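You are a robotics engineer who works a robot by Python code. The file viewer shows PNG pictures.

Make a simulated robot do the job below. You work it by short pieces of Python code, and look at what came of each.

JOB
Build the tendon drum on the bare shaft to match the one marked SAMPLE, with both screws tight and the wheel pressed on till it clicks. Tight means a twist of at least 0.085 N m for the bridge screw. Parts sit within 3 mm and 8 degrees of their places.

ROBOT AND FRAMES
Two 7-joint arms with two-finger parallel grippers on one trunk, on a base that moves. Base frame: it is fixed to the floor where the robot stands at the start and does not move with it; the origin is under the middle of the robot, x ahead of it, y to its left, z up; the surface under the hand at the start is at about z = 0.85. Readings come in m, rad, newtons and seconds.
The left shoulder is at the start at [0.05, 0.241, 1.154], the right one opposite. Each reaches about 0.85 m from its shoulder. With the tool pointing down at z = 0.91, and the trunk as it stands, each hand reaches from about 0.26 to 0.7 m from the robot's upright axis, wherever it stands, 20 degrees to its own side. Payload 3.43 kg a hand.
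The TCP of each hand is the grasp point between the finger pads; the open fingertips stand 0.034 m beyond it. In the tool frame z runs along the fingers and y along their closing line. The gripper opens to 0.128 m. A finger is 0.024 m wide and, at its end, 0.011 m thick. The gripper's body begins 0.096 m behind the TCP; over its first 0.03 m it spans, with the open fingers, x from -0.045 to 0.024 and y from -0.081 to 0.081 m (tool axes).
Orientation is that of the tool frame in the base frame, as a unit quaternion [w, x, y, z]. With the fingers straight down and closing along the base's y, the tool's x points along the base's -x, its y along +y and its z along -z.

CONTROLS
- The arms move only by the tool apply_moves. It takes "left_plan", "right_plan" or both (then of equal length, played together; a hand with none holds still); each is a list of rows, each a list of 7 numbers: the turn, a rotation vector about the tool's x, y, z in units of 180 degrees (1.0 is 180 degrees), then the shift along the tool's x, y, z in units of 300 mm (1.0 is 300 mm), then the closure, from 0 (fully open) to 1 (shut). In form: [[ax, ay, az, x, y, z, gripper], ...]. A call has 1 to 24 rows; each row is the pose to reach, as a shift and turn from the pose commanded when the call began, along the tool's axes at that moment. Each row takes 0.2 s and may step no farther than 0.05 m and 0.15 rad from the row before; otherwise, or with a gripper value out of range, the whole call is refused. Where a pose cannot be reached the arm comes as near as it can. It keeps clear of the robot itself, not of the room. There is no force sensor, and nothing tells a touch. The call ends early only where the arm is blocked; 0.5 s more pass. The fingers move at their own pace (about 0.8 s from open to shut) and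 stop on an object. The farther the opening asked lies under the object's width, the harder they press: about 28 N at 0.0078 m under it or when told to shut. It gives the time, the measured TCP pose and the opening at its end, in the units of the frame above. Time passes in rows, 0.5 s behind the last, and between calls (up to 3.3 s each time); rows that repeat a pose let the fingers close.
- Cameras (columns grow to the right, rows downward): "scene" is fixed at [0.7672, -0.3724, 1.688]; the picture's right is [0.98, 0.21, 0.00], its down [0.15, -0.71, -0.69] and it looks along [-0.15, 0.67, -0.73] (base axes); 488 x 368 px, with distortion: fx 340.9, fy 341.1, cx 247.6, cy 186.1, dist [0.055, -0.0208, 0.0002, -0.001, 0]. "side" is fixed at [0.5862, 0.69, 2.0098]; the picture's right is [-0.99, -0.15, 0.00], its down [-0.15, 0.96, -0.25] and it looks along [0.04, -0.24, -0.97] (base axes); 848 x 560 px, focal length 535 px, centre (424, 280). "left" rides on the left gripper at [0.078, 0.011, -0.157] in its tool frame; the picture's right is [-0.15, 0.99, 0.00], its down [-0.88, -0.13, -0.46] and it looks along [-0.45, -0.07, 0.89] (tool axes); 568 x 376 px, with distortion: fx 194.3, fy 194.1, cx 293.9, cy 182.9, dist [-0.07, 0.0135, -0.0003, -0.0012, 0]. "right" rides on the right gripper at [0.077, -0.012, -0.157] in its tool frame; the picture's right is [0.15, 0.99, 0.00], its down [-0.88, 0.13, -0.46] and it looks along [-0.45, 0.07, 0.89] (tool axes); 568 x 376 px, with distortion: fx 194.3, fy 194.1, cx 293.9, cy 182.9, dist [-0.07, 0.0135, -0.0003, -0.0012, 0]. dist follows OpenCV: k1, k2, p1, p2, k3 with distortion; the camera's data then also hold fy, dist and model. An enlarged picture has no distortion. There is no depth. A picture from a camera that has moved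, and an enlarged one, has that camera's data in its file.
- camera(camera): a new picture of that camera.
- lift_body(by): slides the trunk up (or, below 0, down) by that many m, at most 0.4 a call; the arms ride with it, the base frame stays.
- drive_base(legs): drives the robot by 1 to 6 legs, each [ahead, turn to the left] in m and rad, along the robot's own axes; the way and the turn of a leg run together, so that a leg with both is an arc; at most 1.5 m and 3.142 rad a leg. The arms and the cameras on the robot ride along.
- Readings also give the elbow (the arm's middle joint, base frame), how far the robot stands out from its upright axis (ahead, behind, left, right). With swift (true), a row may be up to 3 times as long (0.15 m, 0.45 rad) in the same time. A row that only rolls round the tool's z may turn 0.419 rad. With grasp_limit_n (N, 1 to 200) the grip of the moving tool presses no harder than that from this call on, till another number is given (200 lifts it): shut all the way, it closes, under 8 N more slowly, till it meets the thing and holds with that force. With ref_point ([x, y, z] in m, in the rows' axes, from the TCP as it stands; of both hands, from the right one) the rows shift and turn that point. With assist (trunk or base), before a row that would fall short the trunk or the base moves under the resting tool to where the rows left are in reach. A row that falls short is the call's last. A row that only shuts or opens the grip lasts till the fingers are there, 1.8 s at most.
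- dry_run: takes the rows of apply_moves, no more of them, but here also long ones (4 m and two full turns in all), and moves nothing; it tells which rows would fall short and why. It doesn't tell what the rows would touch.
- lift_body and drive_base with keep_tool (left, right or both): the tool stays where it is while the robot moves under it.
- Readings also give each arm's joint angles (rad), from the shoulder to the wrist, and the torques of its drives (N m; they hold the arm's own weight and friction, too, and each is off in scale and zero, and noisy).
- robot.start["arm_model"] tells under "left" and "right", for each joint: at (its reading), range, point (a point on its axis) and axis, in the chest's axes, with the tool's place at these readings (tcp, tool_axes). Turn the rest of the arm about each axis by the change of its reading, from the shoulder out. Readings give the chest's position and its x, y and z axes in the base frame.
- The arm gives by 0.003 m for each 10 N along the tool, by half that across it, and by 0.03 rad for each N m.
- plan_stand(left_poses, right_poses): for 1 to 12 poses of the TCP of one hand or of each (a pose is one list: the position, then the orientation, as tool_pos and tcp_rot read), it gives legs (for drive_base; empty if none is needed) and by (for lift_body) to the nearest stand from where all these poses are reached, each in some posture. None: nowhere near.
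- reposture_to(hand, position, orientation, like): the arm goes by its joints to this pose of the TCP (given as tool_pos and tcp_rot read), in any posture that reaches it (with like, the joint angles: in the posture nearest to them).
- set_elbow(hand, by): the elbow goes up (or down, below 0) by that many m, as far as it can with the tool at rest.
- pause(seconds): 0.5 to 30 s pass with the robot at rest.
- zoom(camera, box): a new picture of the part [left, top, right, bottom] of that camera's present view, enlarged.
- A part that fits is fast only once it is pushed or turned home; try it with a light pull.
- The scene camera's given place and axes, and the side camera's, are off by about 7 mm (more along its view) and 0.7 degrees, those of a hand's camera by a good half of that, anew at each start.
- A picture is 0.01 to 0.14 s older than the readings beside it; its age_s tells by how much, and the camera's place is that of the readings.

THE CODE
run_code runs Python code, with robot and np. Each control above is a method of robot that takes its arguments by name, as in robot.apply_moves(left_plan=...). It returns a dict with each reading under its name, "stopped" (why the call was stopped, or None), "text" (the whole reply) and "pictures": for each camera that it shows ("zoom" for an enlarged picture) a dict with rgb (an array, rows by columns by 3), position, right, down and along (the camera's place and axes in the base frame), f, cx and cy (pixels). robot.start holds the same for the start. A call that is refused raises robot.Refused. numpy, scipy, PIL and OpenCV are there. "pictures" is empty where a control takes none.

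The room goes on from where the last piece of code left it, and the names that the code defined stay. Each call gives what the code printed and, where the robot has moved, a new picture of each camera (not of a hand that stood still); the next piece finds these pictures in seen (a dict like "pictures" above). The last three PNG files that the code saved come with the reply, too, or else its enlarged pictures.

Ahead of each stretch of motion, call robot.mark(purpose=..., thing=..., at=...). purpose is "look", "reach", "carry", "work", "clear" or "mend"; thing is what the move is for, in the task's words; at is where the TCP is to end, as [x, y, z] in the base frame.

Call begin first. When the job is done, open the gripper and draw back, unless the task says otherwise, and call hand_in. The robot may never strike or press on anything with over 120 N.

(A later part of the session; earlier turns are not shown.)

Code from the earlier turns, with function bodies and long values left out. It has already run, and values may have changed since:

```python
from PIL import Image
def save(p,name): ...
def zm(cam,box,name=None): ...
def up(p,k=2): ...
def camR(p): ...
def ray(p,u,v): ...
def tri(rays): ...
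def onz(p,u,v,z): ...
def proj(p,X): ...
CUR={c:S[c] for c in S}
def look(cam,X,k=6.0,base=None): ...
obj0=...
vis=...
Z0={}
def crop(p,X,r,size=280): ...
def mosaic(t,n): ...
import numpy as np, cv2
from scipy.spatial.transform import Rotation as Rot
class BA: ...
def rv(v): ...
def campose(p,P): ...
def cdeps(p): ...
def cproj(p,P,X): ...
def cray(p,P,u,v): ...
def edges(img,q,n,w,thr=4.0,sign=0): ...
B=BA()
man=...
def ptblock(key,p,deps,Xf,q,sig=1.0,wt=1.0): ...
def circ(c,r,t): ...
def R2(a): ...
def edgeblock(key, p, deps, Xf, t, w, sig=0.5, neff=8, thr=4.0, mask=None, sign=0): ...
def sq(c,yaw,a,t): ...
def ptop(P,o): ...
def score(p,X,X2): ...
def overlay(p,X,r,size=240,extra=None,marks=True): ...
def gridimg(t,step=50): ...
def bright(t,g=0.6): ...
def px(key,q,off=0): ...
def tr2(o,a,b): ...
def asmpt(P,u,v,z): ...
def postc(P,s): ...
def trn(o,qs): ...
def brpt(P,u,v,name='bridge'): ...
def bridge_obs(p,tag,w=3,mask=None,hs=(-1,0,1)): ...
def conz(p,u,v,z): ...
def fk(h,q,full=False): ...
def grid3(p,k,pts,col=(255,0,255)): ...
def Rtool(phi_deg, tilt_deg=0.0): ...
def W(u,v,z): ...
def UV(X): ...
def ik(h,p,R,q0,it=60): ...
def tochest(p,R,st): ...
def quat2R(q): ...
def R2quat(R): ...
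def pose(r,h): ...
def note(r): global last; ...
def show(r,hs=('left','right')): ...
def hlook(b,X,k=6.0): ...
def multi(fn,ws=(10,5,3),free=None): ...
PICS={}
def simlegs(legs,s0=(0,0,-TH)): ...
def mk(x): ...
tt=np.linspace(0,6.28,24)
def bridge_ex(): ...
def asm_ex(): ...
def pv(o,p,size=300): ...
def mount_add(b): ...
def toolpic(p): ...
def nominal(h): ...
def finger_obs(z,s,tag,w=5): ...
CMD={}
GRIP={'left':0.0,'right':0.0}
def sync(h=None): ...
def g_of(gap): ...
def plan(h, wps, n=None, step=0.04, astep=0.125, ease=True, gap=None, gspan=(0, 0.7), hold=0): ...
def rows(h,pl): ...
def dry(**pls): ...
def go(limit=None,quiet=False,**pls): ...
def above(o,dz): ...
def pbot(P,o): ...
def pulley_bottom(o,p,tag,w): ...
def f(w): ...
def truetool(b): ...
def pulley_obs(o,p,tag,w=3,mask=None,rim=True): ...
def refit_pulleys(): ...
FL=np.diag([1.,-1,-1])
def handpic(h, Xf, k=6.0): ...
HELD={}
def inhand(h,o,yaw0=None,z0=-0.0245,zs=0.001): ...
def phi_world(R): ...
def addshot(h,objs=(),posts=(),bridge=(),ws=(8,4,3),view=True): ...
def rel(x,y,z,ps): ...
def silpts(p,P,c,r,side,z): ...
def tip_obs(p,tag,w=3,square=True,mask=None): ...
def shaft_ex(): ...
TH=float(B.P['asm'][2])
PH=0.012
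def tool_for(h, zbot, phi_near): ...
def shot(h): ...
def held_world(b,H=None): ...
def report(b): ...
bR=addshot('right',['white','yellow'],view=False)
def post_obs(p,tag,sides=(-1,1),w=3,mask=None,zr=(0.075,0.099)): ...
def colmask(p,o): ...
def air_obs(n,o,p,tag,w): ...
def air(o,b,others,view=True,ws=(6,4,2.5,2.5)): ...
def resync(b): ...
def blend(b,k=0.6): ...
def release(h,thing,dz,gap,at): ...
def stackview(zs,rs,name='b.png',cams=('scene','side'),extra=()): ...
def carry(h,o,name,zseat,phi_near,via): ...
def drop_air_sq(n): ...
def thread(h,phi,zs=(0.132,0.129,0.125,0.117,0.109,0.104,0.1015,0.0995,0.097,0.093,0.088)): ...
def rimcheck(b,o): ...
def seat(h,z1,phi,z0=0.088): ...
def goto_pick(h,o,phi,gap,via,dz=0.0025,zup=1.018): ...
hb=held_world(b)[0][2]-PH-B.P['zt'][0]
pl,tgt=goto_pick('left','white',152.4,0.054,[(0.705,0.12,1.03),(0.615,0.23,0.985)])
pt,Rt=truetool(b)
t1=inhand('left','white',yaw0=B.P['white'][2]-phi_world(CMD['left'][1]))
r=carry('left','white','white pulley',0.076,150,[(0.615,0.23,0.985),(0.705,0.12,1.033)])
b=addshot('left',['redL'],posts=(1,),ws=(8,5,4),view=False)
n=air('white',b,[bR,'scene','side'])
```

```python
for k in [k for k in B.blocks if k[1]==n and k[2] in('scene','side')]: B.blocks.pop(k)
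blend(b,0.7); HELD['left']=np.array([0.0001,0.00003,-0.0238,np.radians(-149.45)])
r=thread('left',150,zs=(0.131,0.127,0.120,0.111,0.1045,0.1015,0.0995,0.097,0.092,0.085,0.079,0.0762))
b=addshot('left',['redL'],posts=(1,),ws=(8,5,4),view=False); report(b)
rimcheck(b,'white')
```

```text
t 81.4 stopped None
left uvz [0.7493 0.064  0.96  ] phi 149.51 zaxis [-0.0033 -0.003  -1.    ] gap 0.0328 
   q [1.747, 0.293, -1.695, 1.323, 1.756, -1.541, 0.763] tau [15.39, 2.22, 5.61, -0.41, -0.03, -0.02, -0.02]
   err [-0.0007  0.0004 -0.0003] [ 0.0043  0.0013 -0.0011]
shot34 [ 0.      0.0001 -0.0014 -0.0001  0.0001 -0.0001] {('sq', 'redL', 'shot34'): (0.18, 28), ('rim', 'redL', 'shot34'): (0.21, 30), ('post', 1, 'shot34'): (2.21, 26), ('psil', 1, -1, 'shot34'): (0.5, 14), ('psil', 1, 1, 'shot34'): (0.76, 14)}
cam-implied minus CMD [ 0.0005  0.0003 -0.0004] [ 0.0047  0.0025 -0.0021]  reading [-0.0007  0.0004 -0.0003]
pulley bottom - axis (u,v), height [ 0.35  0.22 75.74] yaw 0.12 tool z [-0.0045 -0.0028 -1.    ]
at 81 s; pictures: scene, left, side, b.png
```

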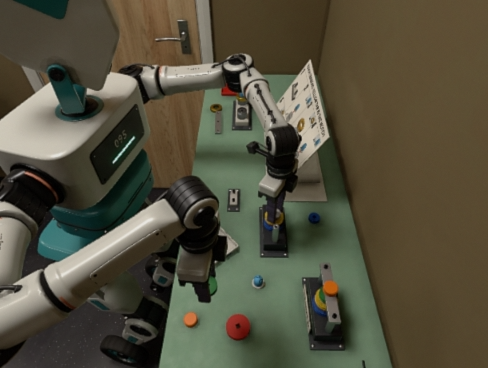

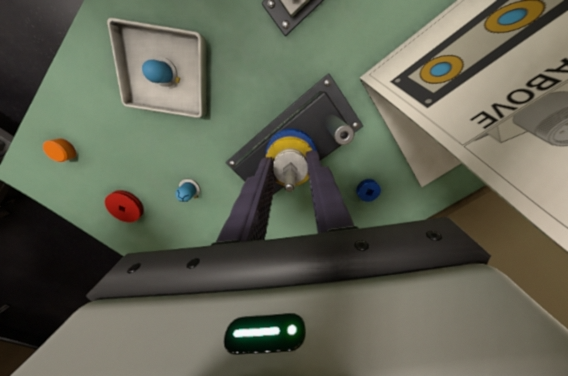

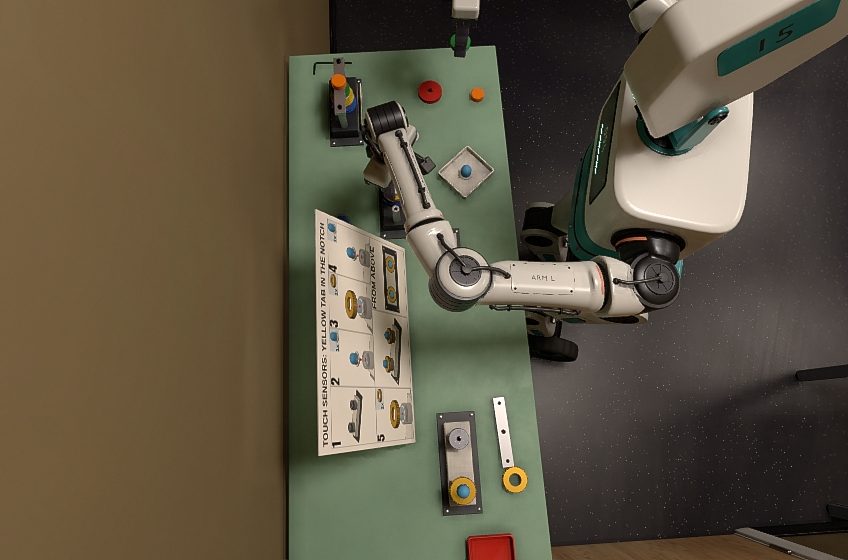

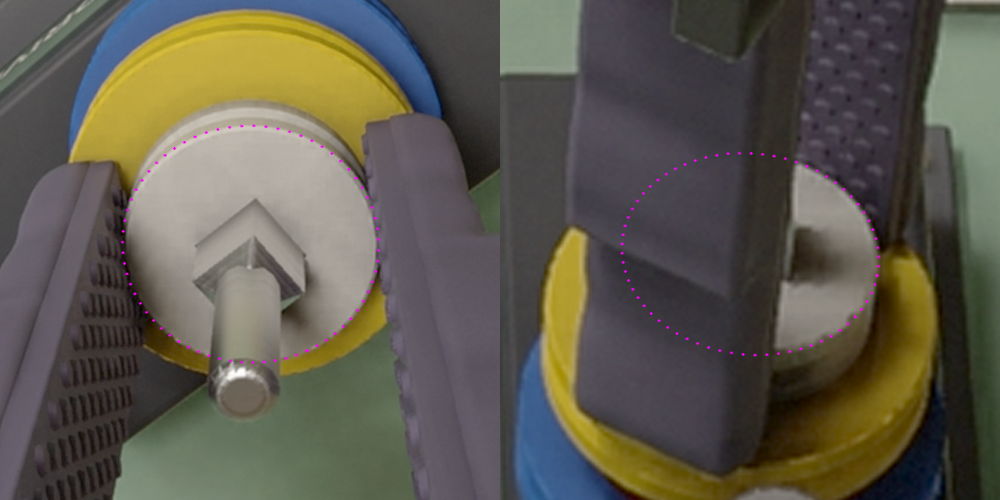

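```python
bR=addshot('right',['redL'] if False else [],posts=(-1,),view=False) if False else bR
blend(bR,0.9)
CUR['right']=bR; t1=inhand('right','green')
r=release('left','white pulley',0,0.045,[*CMD['left'][0][:2],1.018])
phb=90+np.degrees(B.P['bridge'][2]-TH); print(phb, UV(brpt(B.P,0,0)))
plL,tgt=goto_pick('left','bridge',phb,0.044,[(0.70,0.16,1.03),(0.60,0.44,1.0)],dz=0.003)
hov=tool_for('right',0.1277+0.006,200)
plR=plan('right',[(W(0.70,-0.02,1.045),hov[1]),(hov[0]+[0,0,0.006],hov[1]),hov],step=0.03)
plR=plR[:-1]+[(hov[0]+[0,0,0.0012],hov[1],1.0),plR[-1]]
print(len(plL),len(plR))
plR=[(*CMD['right'],1.0)]*(len(plL)-len(plR))+plR
print(np.array([np.r_[UV(a[0]),UV(c[0])] for a,c in zip(plL,plR)]).round(3))
dry(left=plL,right=plR)
```

```text
held_green [ -0.2141   0.0831 -23.186 ] 159.1 [0.0002 0.     0.0004 0.0144] {('hs', 'green'): (0.25, 28), ('hr', 'green'): (0.2, 30)}
92.91192349506134 [0.5542 0.5893 0.8579]
24 15
[[ 0.75   0.064  0.975  0.593 -0.208  1.069]
 [ 0.75   0.064  1.005  0.593 -0.208  1.069]
 [ 0.749  0.065  1.02   0.593 -0.208  1.069]
 [ 0.741  0.08   1.025  0.593 -0.208  1.069]
 [ 0.727  0.107  1.028  0.593 -0.208  1.069]
 [ 0.711  0.137  1.03   0.593 -0.208  1.069]
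 [ 0.698  0.166  1.03   0.593 -0.208  1.069]
 [ 0.686  0.193  1.029  0.593 -0.208  1.069]
 [ 0.674  0.223  1.028  0.593 -0.208  1.069]
 [ 0.662  0.254  1.026  0.597 -0.199  1.069]
 [ 0.651  0.286  1.023  0.607 -0.182  1.068]
 [ 0.64   0.319  1.019  0.62  -0.159  1.066]
 [ 0.629  0.352  1.015  0.633 -0.136  1.063]
 [ 0.618  0.384  1.01   0.646 -0.113  1.06 ]
 [ 0.608  0.416  1.005  0.659 -0.09   1.057]
 [ 0.598  0.446  0.999  0.672 -0.068  1.053]
 [ 0.587  0.481  0.99   0.685 -0.045  1.049]
 [ 0.576  0.518  0.978  0.699 -0.022  1.045]
 [ 0.565  0.553  0.963  0.714  0.004  1.042]
 [ 0.557  0.578  0.945  0.731  0.033  1.038]
 [ 0.554  0.589  0.924  0.745  0.056  1.032]
 [ 0.554  0.589  0.901  0.75   0.063  1.025]
 [ 0.554  0.589  0.888  0.75   0.064  1.018]
 [ 0.554  0.589  0.885  0.75   0.064  1.017]]
24 rows: every row is in reach
at 82 s; pictures: scene, left, side, 298_zoom.png
```

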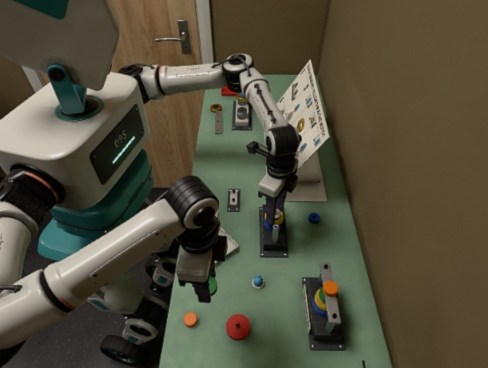

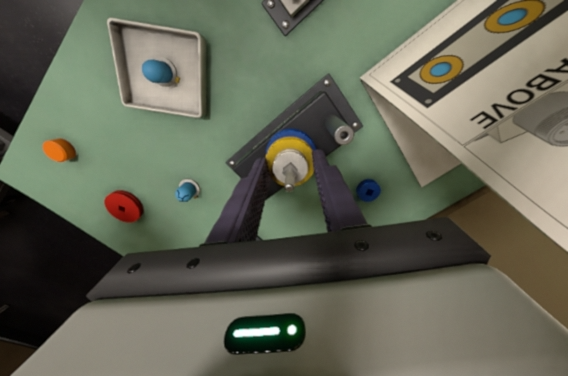

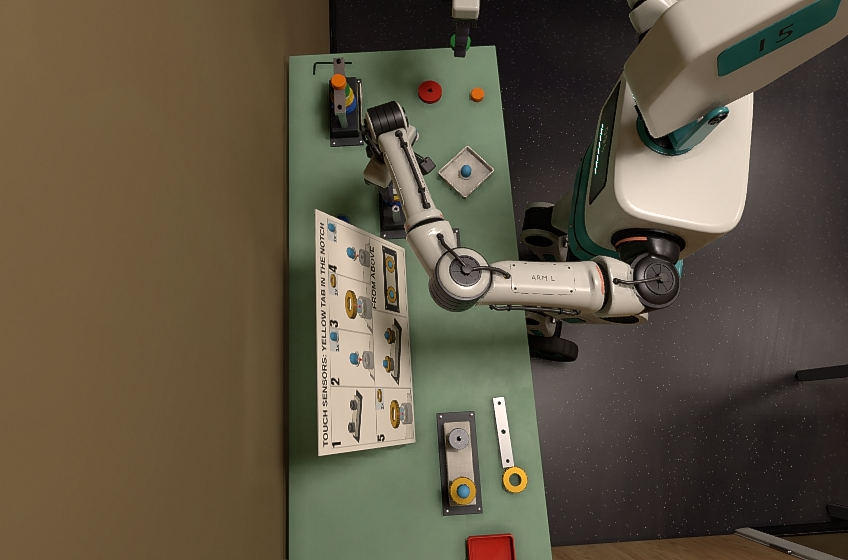

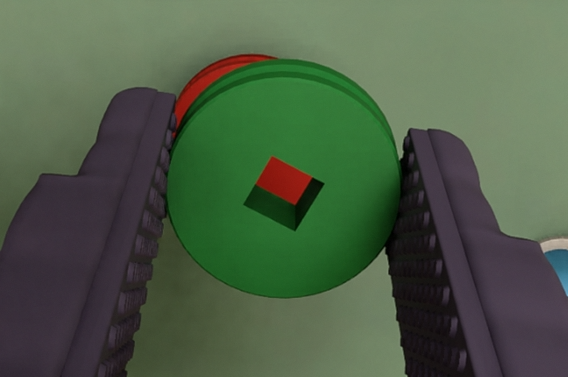

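```python
robot.mark(purpose='carry',thing='green pulley',at=tool_for('right',0.088,200)[0].tolist())
r=go(left=plL,right=plR)
bL=addshot('left',[],bridge=(-1,0,1),ws=(14,6,3))
pt,Rt=truetool(bL); print('bridge in tool',Rt.T@(brpt(B.P,0,0)-pt),np.degrees(B.P['bridge'][2]+np.pi/2-phi_world(Rt)))
Image.open('a.png').save('c.png')
b=addshot('right',['redL'],posts=(-1,),ws=(8,5,4))
n=air('green',b,['scene','side']); drop_air_sq(n)
```

```text
t 87.3 stopped None
left uvz [0.5535 0.588  0.8859] phi 93.07 zaxis [-0.0043 -0.0011 -1.    ] gap 0.045 
   q [1.614, 2.178, -1.688, 2.204, 1.506, -1.522, -1.21] tau [-1.24, 1.39, 5.48, 1.22, -0.04, -0.03, -0.07]
right uvz [0.7494 0.0634 1.0188] phi 200.95 zaxis [ 0.0043 -0.0037 -1.    ] gap 0.0408 
   q [1.831, -0.152, -1.651, 0.85, -1.304, 1.648, -2.782] tau [16.06, 3.01, 4.35, -1.72, -0.02, -0.11, 0.17]
   err [-0.0008 -0.0013  0.0005] [ 0.0044 -0.0008 -0.0027]
   err [-0.0002 -0.0002  0.0015] [ 0.005  -0.0027 -0.0008]
shot35 [-0.0002 -0.0001 -0.0008 -0.      0.0003 -0.0001] {('bh', -1, 'shot35'): (0.34, 20), ('bh', 0, 'shot35'): (1.29, 20), ('bh', 1, 'shot35'): (0.96, 20)}
cam-implied minus CMD [-0.0004 -0.0003  0.0012] [ 0.0024 -0.0006 -0.0042]  reading [-0.0008 -0.0013  0.0005]
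bridge in tool [0.0002 0.0004 0.0287] -0.2166471514649708
shot36 [ 0.0001  0.0001 -0.     -0.0001 -0.0003  0.0001] {('post', -1, 'shot36'): (2.05, 28), ('psil', -1, -1, 'shot36'): (0.71, 13), ('psil', -1, 1, 'shot36'): (0.17, 14)}
cam-implied minus CMD [ 0.0001 -0.0002  0.0002] [ 0.0046 -0.0059 -0.0001]  reading [-0.0002 -0.0002  0.0015]
held [ -0.37   0.04 -23.42] 158.98 sd [0.0002 0.0002 0.0007 0.013 ] {('asq', 'air7', 'shot36'): (0.5, 28), ('arim', 'air7', 'shot36'): (0.88, 31), ('asq', 'air7', 'scene'): (0.36, 12), ('arim', 'air7', 'scene'): (0.29, 9), ('asq', 'air7', 'side'): (1.94, 2), ('arim', 'air7', 'side'): (0.74, 10)}
pulley bottom - axis (u,v), height [  0.25  -0.02 133.75] yaw -0.1 tool z [ 0.0071 -0.0029 -1.    ]
at 87 s; pictures: scene, right, left, side, c.png, a.png, b.png
```

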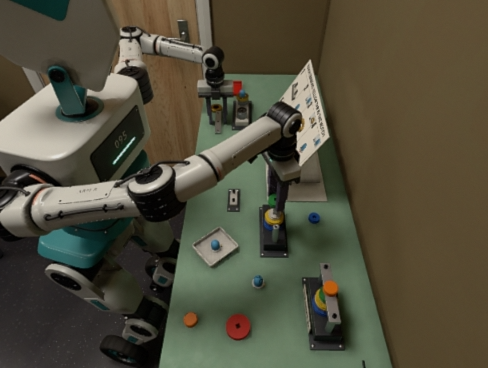

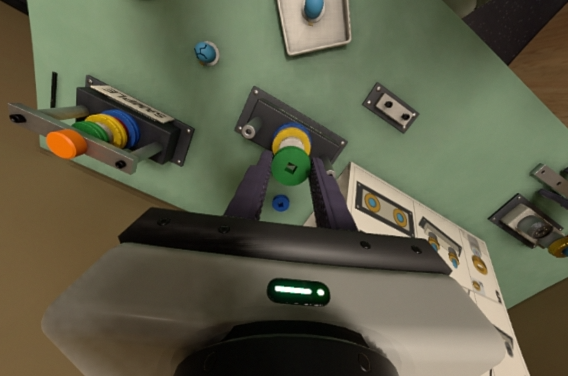

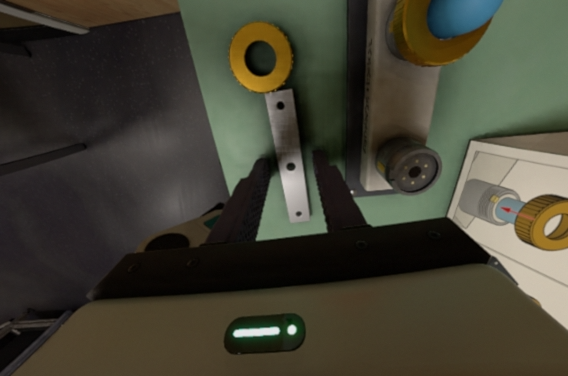

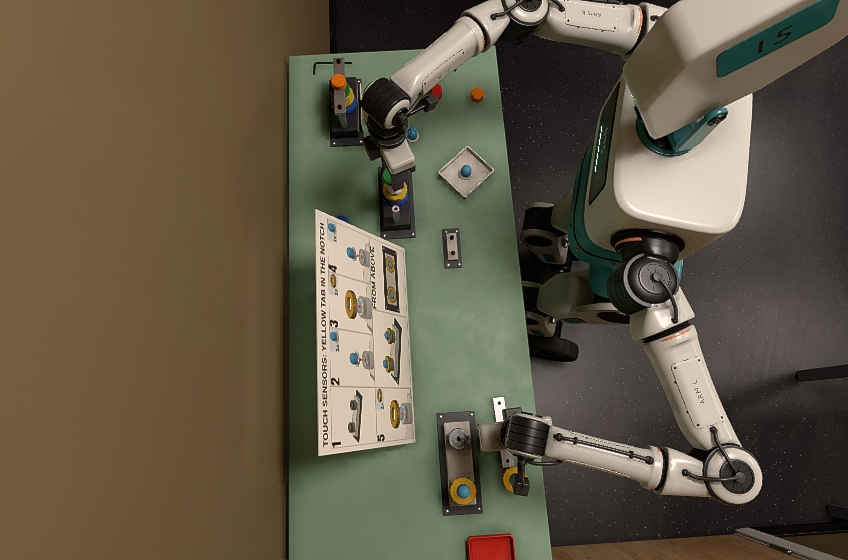

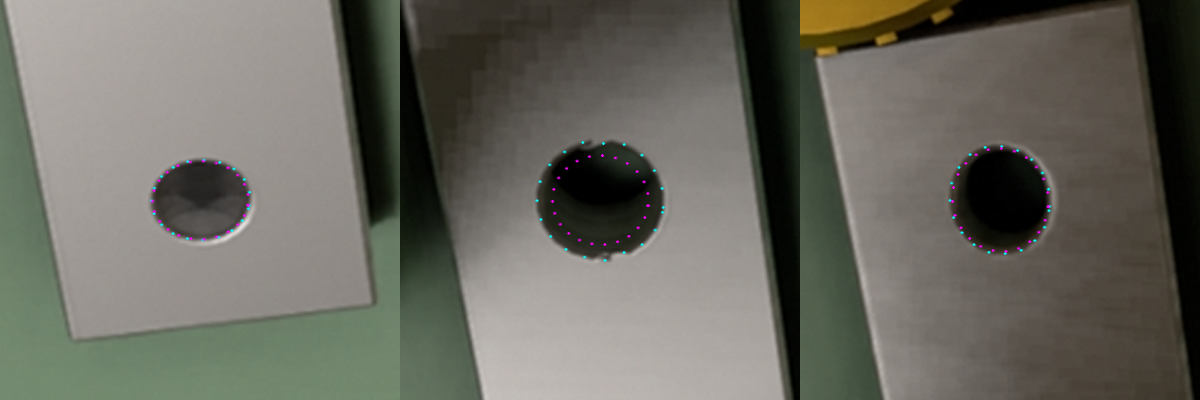

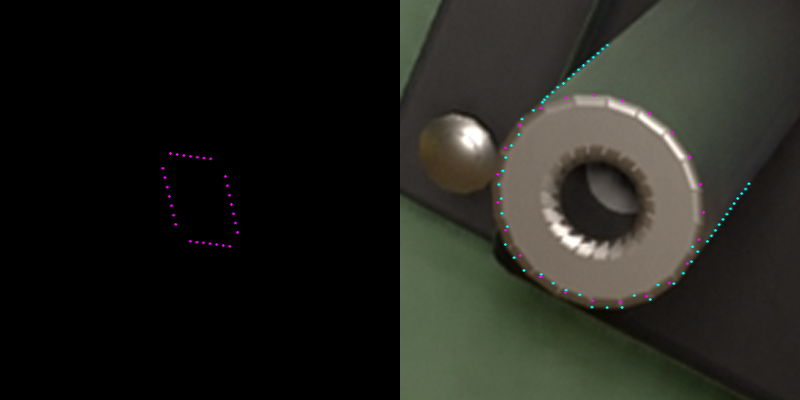

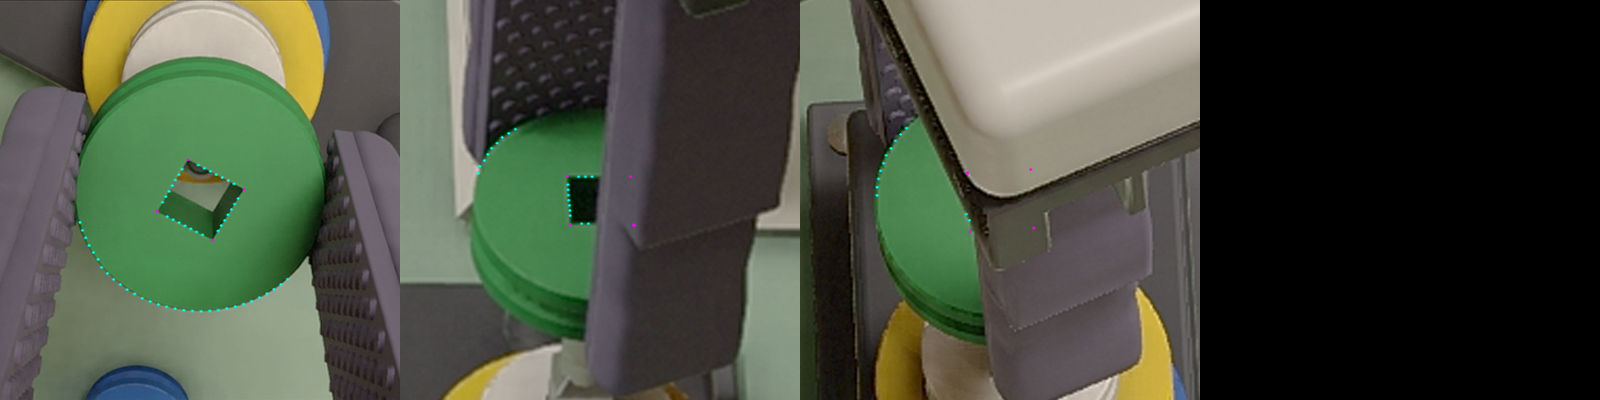

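```python
blend(b,0.6); HELD['right']=np.array([-0.0003,0.00006,-0.0233,np.radians(159.0)])
plR=[(*tool_for('right',z,200),1.0) for z in(0.131,0.127,0.120,0.111,0.1045,0.1015,0.0995,0.097,0.093,0.0895,0.0882)]
blend(bL,0.5)
tgt=above('bridge',0.0018); Rb_=Rtool(phb)
plL=[(tgt,Rb_,GRIP['left'])]*3+[(tgt,Rb_,1.0)]*8
r=go(left=plL,right=plR,limit=15)
b=addshot('right',[],posts=(-1,),ws=(8,5,4),view=False); report(b); rimcheck(b,'green')
```

```text
t 90.0 stopped None
left uvz [0.5526 0.5888 0.8848] phi 92.56 zaxis [-0.0031 -0.0026 -1.    ] gap 0.0238 
   q [1.611, 2.175, -1.693, 2.203, 1.503, -1.515, -1.216] tau [-0.9, 0.6, 5.34, 0.77, -0.24, -0.21, 0.03]
right uvz [0.7489 0.063  0.9721] phi 200.95 zaxis [-0.0021  0.0018 -1.    ] gap 0.0408 
   q [1.756, -0.134, -1.686, 0.897, -1.339, 1.578, -2.761] tau [16.1, 3.22, 3.94, -1.62, -0.26, 0.43, 0.17]
   err [-0.0016 -0.0005  0.0006] [ 0.0032 -0.0024  0.0061]
   err [-0.0006 -0.0006  0.0002] [-0.0025  0.0013  0.0009]
shot37 [-0.     -0.0001  0.0003  0.0013 -0.0003  0.0007] {('post', -1, 'shot37'): (1.94, 26), ('psil', -1, -1, 'shot37'): (0.86, 13), ('psil', -1, 1, 'shot37'): (0.41, 14)}
cam-implied minus CMD [ 0.0004 -0.0006 -0.0007] [-0.0018  0.0021  0.0009]  reading [-0.0006 -0.0006  0.0002]
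pulley bottom - axis (u,v), height [ 0.43 -0.57 87.48] yaw -0.05 tool z [-0.0027  0.001  -1.    ]
at 90 s; pictures: scene, right, left, side, b.png
```

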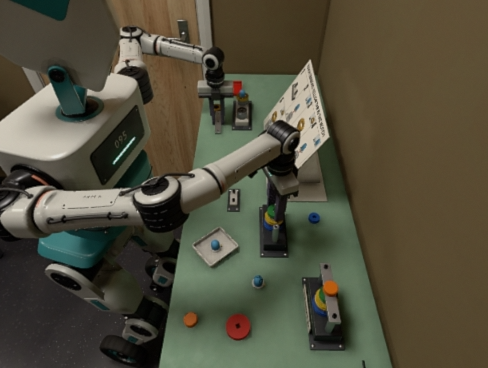

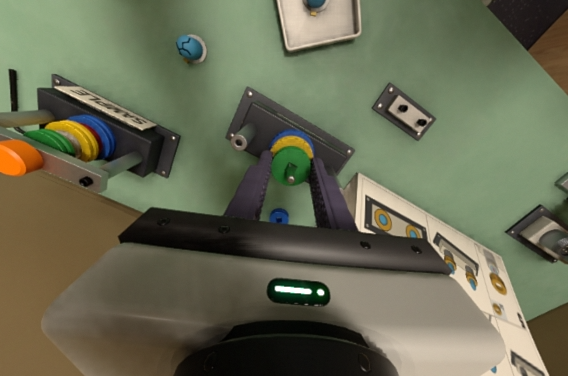

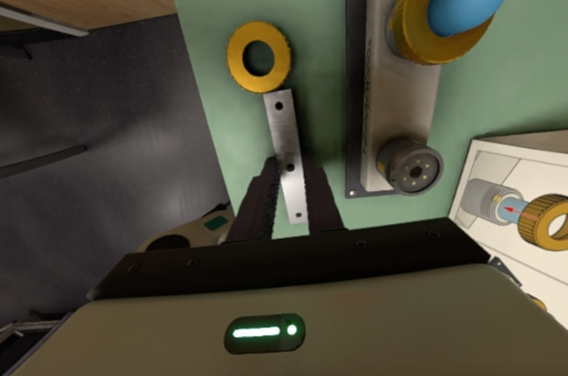

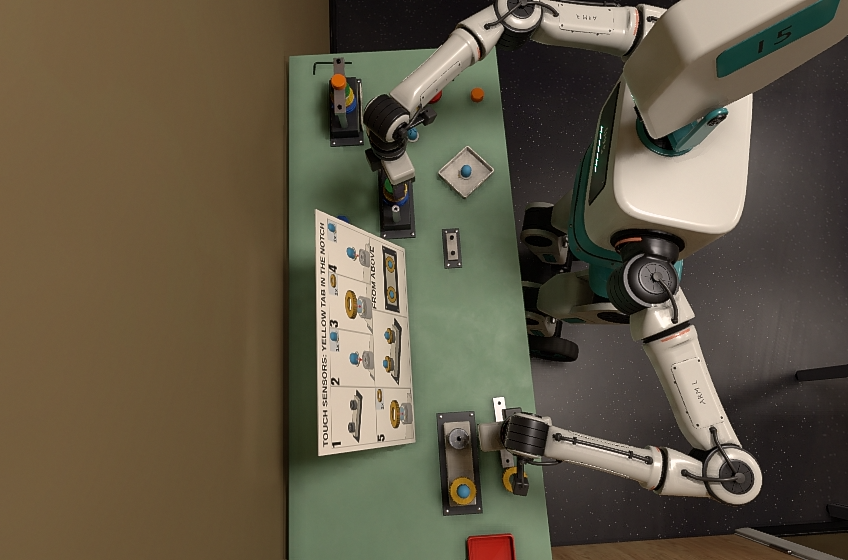

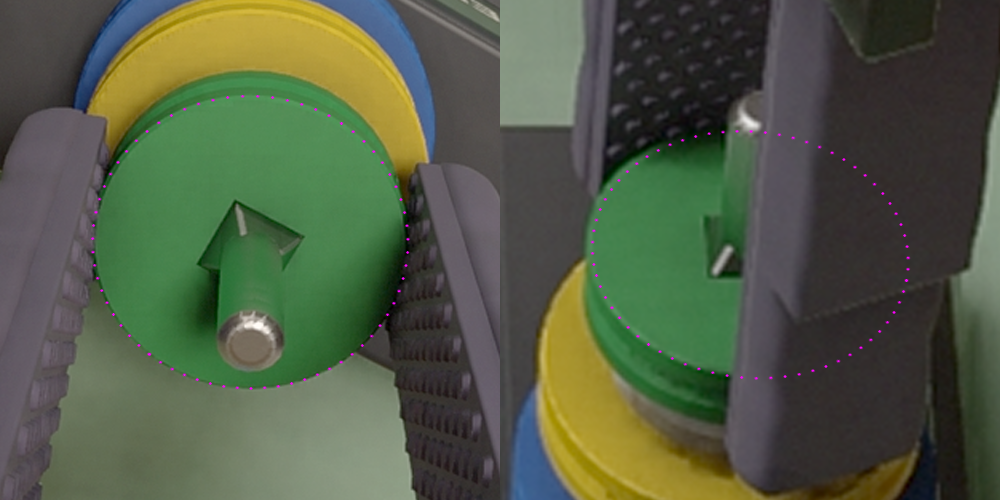

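```python
B.add('wdim',[0.016,0.016,0.0137,0.0022],[.002,.001,.001,.0007])  # height, radius, top radius, chamfer depth
def wtop(P): return np.array([P['orange'][0],P['orange'][1],P['zt'][0]+P['wdim'][0]])
def wheel_obs(p,tag,w=3,mask=None):
    oc,_=campose(p,B.P); c=wtop(B.P); a=np.arctan2(c[1]-oc[1],c[0]-oc[0])
    edgeblock(('wt',tag),p,['orange','zt','wdim'],lambda P,t:circ(wtop(P),P['wdim'][2],t),a+np.pi+np.linspace(-1.4,1.4,20),min(w,3),sig=1.0,thr=2,neff=4,mask=mask)
    edgeblock(('wr',tag),p,['orange','zt','wdim'],lambda P,t:circ(wtop(P)-[0,0,P['wdim'][3]],P['wdim'][1],t),a+np.r_[np.linspace(-1.6,-1.0,8),np.linspace(1.0,1.6,8)],w,sig=0.7,mask=mask)
    edgeblock(('wb',tag),p,['orange','zt','wdim'],lambda P,t:circ(wtop(P)-[0,0,P['wdim'][0]],P['wdim'][1],t),a+np.pi+np.linspace(-1.3,1.3,20),w,sig=1.0,neff=4,mask=mask)
X,e=tri([cray(Z0['orange',c],B.P,*((np.array(man['orange',c])%240-crop(Z0['orange',c],obj0['orange'],0.055,240)[1][:,2])/crop(Z0['orange',c],obj0['orange'],0.055,240)[1][0,0])) for c in vis['orange']])
print(X,e,X[2]-B.P['zt'][0]); B.P['orange'][:2]=X[:2]; B.P['wdim'][0]=X[2]-B.P['zt'][0]
for w in(4,3,2.5):
    for c in('scene','side','left'): wheel_obs(Z0['orange',c],c,w)
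    B.solve(3,free=['orange','wdim'])
print(B.P['orange'],B.P['wdim'],B.rms(lambda k:k[0] in('wt','wr','wb')))
t=[overlay(Z0['orange',c],wtop(B.P),0.025,400)[0] for c in('scene','side','left')]
save(mosaic(t,3),'a.png')
def brX(v,pts):   # pts in bridge frame (x along length, y across, z up from top face); v=x,y,z,yaw,pitch
    return (R2(v[3])@rv([0,v[4],0])@np.array(pts).T).T+v[:3]
B.add('bhole',[0.0036,0.0046,0.0116,0.0696],[.0003,.0003,.0003,.0004])
def bridge_in(n,ps,tagp,w,free_pitch=True):
    keys=[]
    for (s,tag),p in ps.items():
        k=('bih',n,s,tag); keys.append(k)
        edgeblock(k,p,[n,'bhole'],lambda P,t,s=s:brX(P[n],circ([s*.058,0,0],P['bhole'][0 if s else 1],t)),np.linspace(0,6.2,28),w,sig=0.8,neff=6)
    return keys
def bridge_inhand(h='left',init=None):
    n='held_br'; ps={(s,'h'):handpic(h,[s*.058,0,-0.0265]) for s in(-1,0,1)}
    v=B.P[n].copy() if n in B.P else np.array([0,0,-0.0265,0,0.]); B.add(n,v,[.005,.005,.002,.05,.02])
    for w in(8,5,3):
        keys=bridge_in(n,ps,'h',w); B.solve(3,free=[n,'bhole'],only=keys)
    print(B.P[n][:3]*1000,np.degrees(B.P[n][3:]),B.sd[n],B.P['bhole'],B.rms(lambda k:k in keys))
    for k in keys: B.blocks.pop(k)
    return mosaic([overlay(ps[s,'h'],brX(B.P[n],[[s*.058,0,0]])[0],0.016,400)[0] for s in(-1,0,1)],3)
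bL=shot('left'); save(bridge_inhand(),'b.png')
```

```text
[ 0.5692 -0.0817  0.8626] [np.float64(0.0005616053820444053), np.float64(0.0017263526281682804), np.float64(0.0006881394469591083), np.float64(0.000939296028488089)] 0.014145557078474202
[ 0.5692 -0.0821  0.      0.02  ] [0.0159 0.0159 0.014  0.0022] {('wt', 'scene'): (0.14, 20), ('wr', 'scene'): (0.15, 16), ('wb', 'scene'): (0.18, 20), ('wt', 'side'): (0.16, 17), ('wr', 'side'): (0.21, 16), ('wb', 'side'): (0.12, 20), ('wt', 'left'): (0.15, 17), ('wr', 'left'): (0.17, 16), ('wb', 'left'): (0.21, 20)}
[  0.3231  -0.0001 -26.0554] [ 0.2222 -0.3444] [0.0001 0.0001 0.0004 0.0011 0.0051] [0.0037 0.0046 0.0116 0.0696] {('bih', 'held_br', -1, 'h'): (0.46, 28), ('bih', 'held_br', 0, 'h'): (1.21, 28), ('bih', 'held_br', 1, 'h'): (0.39, 28)}
at 90 s; pictures: a.png, b.png
```

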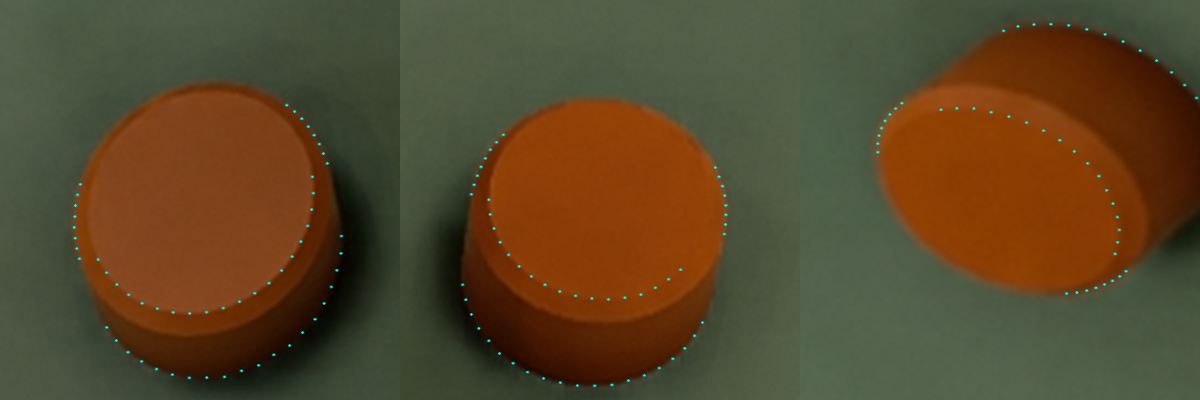

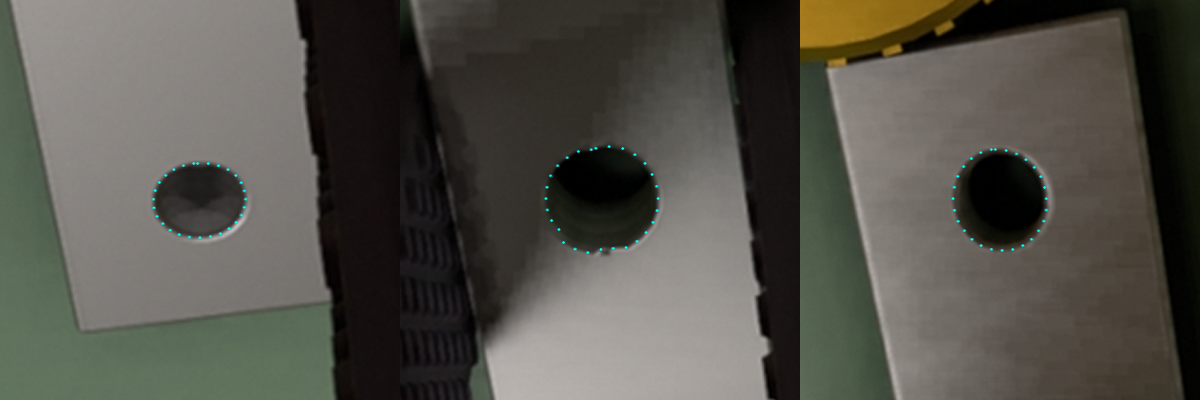

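```python
def bridge_tool(zbot,du=0,dv=0):
    v=B.P['held_br']
    Rb=R2(TH+np.pi/2); Rf=Rb@(R2(v[3])@rv([0,v[4],0])).T    # flipped tool frame in world
    c=asmpt(B.P,du,dv,zbot+0.010)
    return c-Rf@v[:3],Rf@FL
B.P['held_br'][4]=np.radians(-0.2)
r=release('right','green pulley',0,0.053,[*CMD['right'][0][:2],1.018])
plR,tgtR=goto_pick('right','orange',185,0.052,[(0.70,-0.01,1.03),(0.57,-0.165,0.98)],dz=0.003)
hov=bridge_tool(0.1277+0.006); p0,R0=CMD['left']
plL=plan('left',[(p0+W(0,-0.003,0.02),R0),(W(0.575,0.52,0.99),R0),(W(0.655,0.26,1.03),hov[1]),(W(0.72,0.095,1.035),hov[1]),(hov[0]+[0,0,0.007],hov[1]),hov],step=0.042)
plL=plL[:-1]+[(hov[0]+[0,0,0.0012],hov[1],1.0),plL[-1]]
print(len(plL),len(plR)); print(np.array([UV(a[0]) for a in plL]).round(3))
plR=plR+[plR[-1]]*(len(plL)-len(plR))
dry(left=plL[:24],right=plR[:24])
```

```text
21 16
[[0.554 0.588 0.897]
 [0.555 0.581 0.921]
 [0.561 0.562 0.954]
 [0.57  0.537 0.98 ]
 [0.578 0.511 0.993]
 [0.586 0.483 1.002]
 [0.595 0.452 1.009]
 [0.605 0.418 1.015]
 [0.616 0.383 1.02 ]
 [0.626 0.348 1.024]
 [0.638 0.312 1.027]
 [0.649 0.278 1.029]
 [0.66  0.245 1.031]
 [0.671 0.211 1.032]
 [0.682 0.176 1.033]
 [0.694 0.143 1.034]
 [0.709 0.112 1.035]
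 [0.73  0.083 1.034]
 [0.749 0.064 1.027]
 [0.75  0.064 1.019]
 [0.75  0.064 1.018]]
21 rows: every row is in reach
at 91 s; pictures: scene, right, side
```

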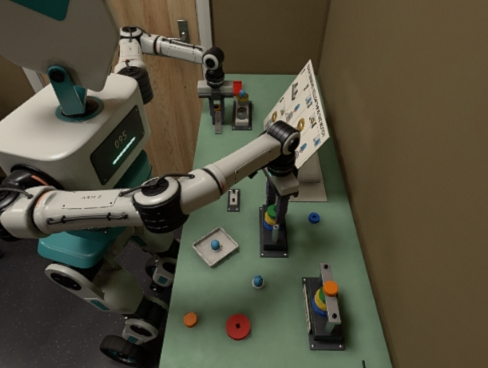

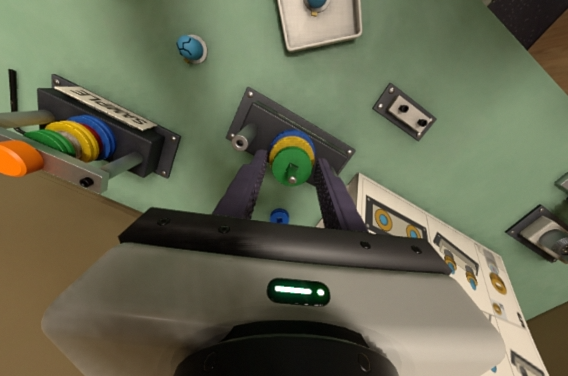

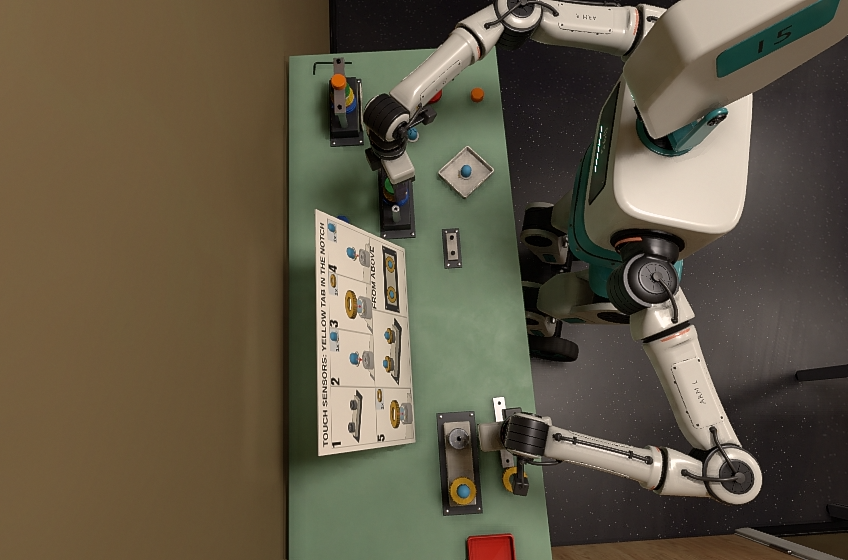

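```python
robot.mark(purpose='carry',thing='bridge',at=bridge_tool(0.104)[0].tolist())
r=go(left=plL,right=plR,limit=20)
bL=shot('left'); save(bridge_inhand(),'b.png')
bR=shot('right'); pw=hlook(bR,wtop(B.P)); PICS['wheel',bR['shot']]=pw
for w in(10,5,3):
    wheel_obs(pw,bR['shot'],w); B.solve(3,free=[bR['shot'],'orange'])
pt,Rt=truetool(bR); print('wheel top in tool',Rt.T@(wtop(B.P)-pt),B.rms(lambda k:k[-1]==bR['shot']))
X=asmpt(B.P,0,0,0.12)
save(np.hstack([overlay(pw,wtop(B.P),0.025,600)[0],overlay(look('scene',X,k=5),X,0.08,600,extra=asm_ex())[0]]),'a.png')
```

```text
t 95.4 stopped None
left uvz [0.7488 0.0612 1.0171] phi 89.88 zaxis [ 0.0031  0.0025 -1.    ] gap 0.0238 
   q [1.705, 0.269, -1.443, 1.274, 1.644, -1.763, -0.276] tau [15.27, 2.36, 6.02, -0.38, -0.01, -0.09, -0.07]
right uvz [ 0.5377 -0.202   0.885 ] phi 184.84 zaxis [-0.0017  0.0041 -1.    ] gap 0.0527 
   q [1.731, 1.011, -1.862, 2.079, -1.566, 1.395, -2.45] tau [10.95, 0.22, 5.94, -0.43, 0.05, -0.06, 0.09]
   err [-0.0009 -0.0023 -0.0011] [-0.0031  0.006  -0.0018]
   err [-0.0009 -0.0005 -0.0005] [-0.0043  0.0014  0.0029]
[  0.4161   0.0313 -25.6327] [ 0.099  -0.4178] [0.0001 0.0001 0.0004 0.0011 0.0051] [0.0037 0.0046 0.0116 0.0696] {('bih', 'held_br', -1, 'h'): (0.6, 28), ('bih', 'held_br', 0, 'h'): (1.09, 26), ('bih', 'held_br', 1, 'h'): (0.44, 27)}
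wheel top in tool [-0.0007 -0.0008  0.02  ] {('wt', 'shot40'): (0.29, 17), ('wr', 'shot40'): (0.2, 16), ('wb', 'shot40'): (0.35, 20)}
at 95 s; pictures: scene, right, left, side, b.png, a.png
```

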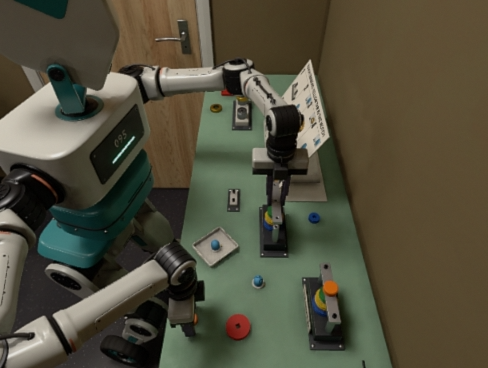

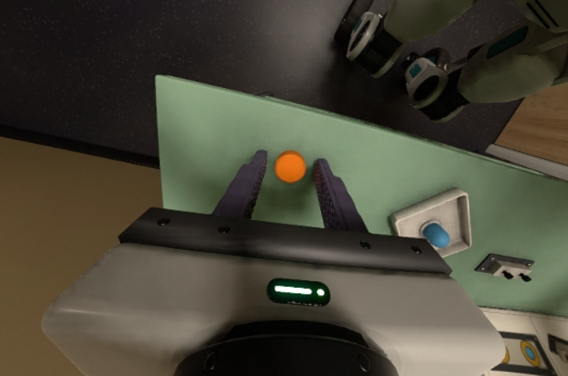

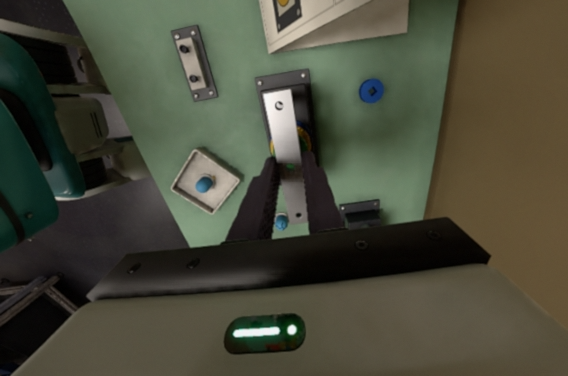

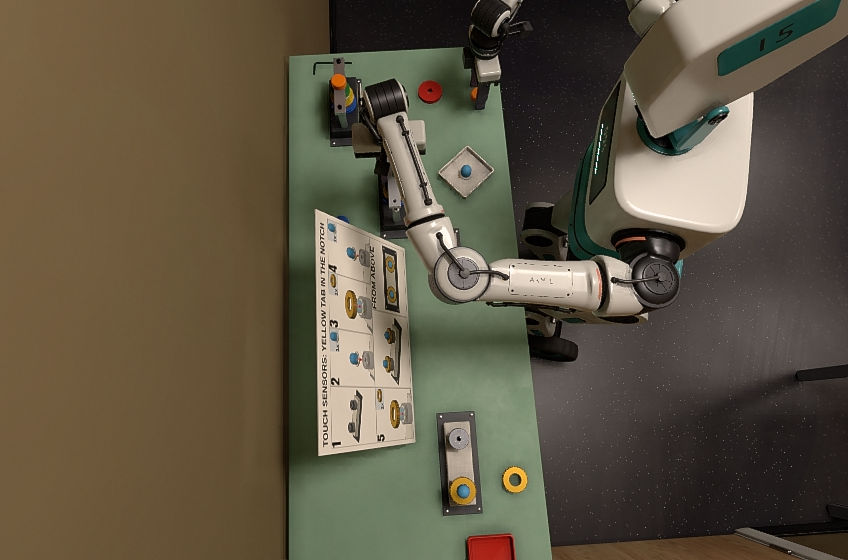

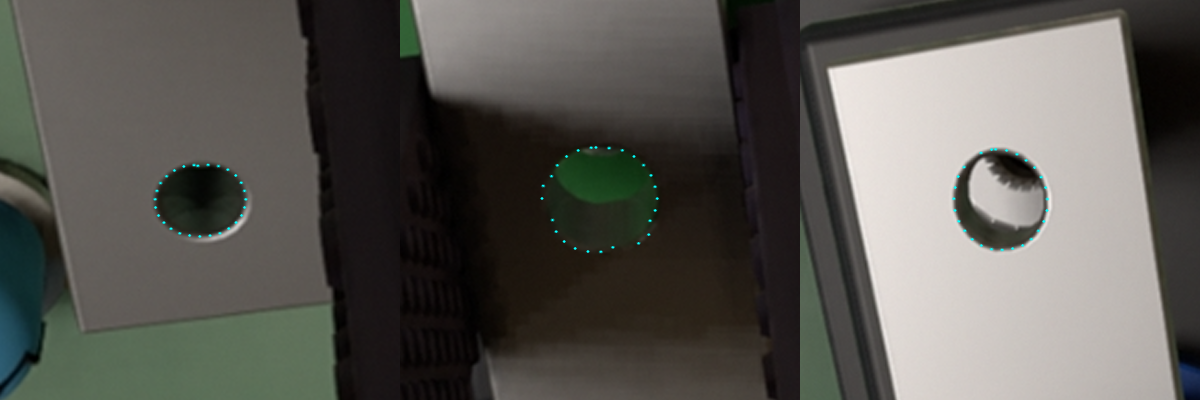

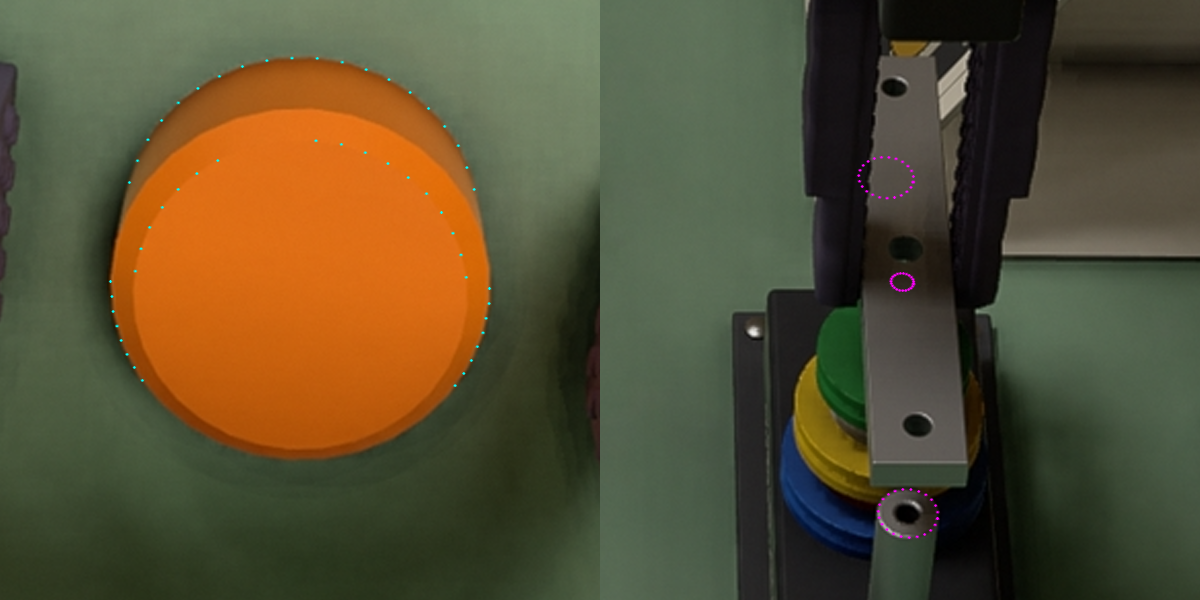

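```python
NB=[0]
def bridge_world(b,cams={'scene':(-1,0,1),'side':(1,)},hs=(-1,0,1),init=None,view=True):
    NB[0]+=1; n='bw%d'%NB[0]
    if init is None:
        pt,Rt=truetool(b); v=B.P['held_br']; Rw=Rt@FL@R2(v[3])@rv([0,v[4],0]); c=pt+Rt@FL@v[:3]
        init=[*c,np.arctan2(Rw[1,0],Rw[0,0]),-np.arcsin(Rw[2,0])]
    B.add(n,init,[.003,.003,.003,.02,.01]); ps={}
    if b is not None:
        for s in hs: ps[s,b['shot']]=hlook(b,brX(B.P[n],[[s*.058,0,0]])[0])
    for cam,ss in cams.items():
        for s in ss: ps[s,cam]=look(cam,brX(B.P[n],[[s*.058,0,0]])[0])
    for i,w in enumerate((5,4,3,2.5)):
        keys=bridge_in(n,ps,None,w); B.solve(3,free=[n]+([b['shot']] if b is not None else []))
    v=B.P[n]
    for s in(-1,0,1): print('hole',s,'bottom - target',(UV(brX(v,[[s*.058,0,-0.010]])[0]-asmpt(B.P,0,s*.058,0))*1000).round(2))
    print('yaw',np.degrees(v[3]-TH-np.pi/2).round(3),'pitch',np.degrees(v[4]).round(2),B.sd[n],{k[2:]:x for k,x in B.rms(lambda k:k in keys).items()})
    ex=np.vstack([circ(postc(B.P,s),r_,np.linspace(0,6.28,40)) for s in(-1,1) for r_ in(.003,.0074)]+[circ(asmpt(B.P,0,0,B.P['tip'][0]),.0025,tt)])
    if view: save(mosaic([overlay(dict(p,rgb=bright(p['rgb'])),brX(v,[[k[0]*.058,0,0]])[0],0.012,380,extra=ex)[0] for k,p in ps.items()],4),'b.png')
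    return n
bL=addshot('left',['blueS'],ws=(8,4,3),view=False)
n=bridge_world(bL)
pt,Rt=truetool(bL); print('tool - CMD',UV(pt-CMD['left'][0]),Rot.from_matrix(CMD['left'][1].T@Rt).as_rotvec(),'held',FL@Rt.T@(B.P[n][:3]-pt))
```

```text
shot41 [-0.0001  0.0006  0.0002 -0.0009 -0.0001 -0.0003] {('sq', 'blueS', 'shot41'): (0.27, 28), ('rim', 'blueS', 'shot41'): (0.56, 30)}
cam-implied minus CMD [ 0.0003 -0.0014 -0.0014] [-0.002   0.005  -0.0011]  reading [-0.0009 -0.0023 -0.0011]
hole -1 bottom - target [ -0.27  -1.29 132.51]
hole 0 bottom - target [ -0.19  -1.29 132.51]
hole 1 bottom - target [ -0.11  -1.29 132.51]
yaw 0.006 pitch -0.0 [0.0001 0.0001 0.0002 0.0012 0.0026] {(-1, 'shot41'): (0.41, 28), (0, 'shot41'): (1.51, 24), (1, 'shot41'): (1.6, 28), (-1, 'scene'): (0.29, 28), (0, 'scene'): (0.83, 27), (1, 'scene'): (0.67, 27), (1, 'side'): (0.31, 28)}
tool - CMD [-0.     -0.0013 -0.0011] [-0.0031  0.0047 -0.0011] held [ 0.0002  0.0001 -0.0263]
at 95 s; pictures: b.png
```

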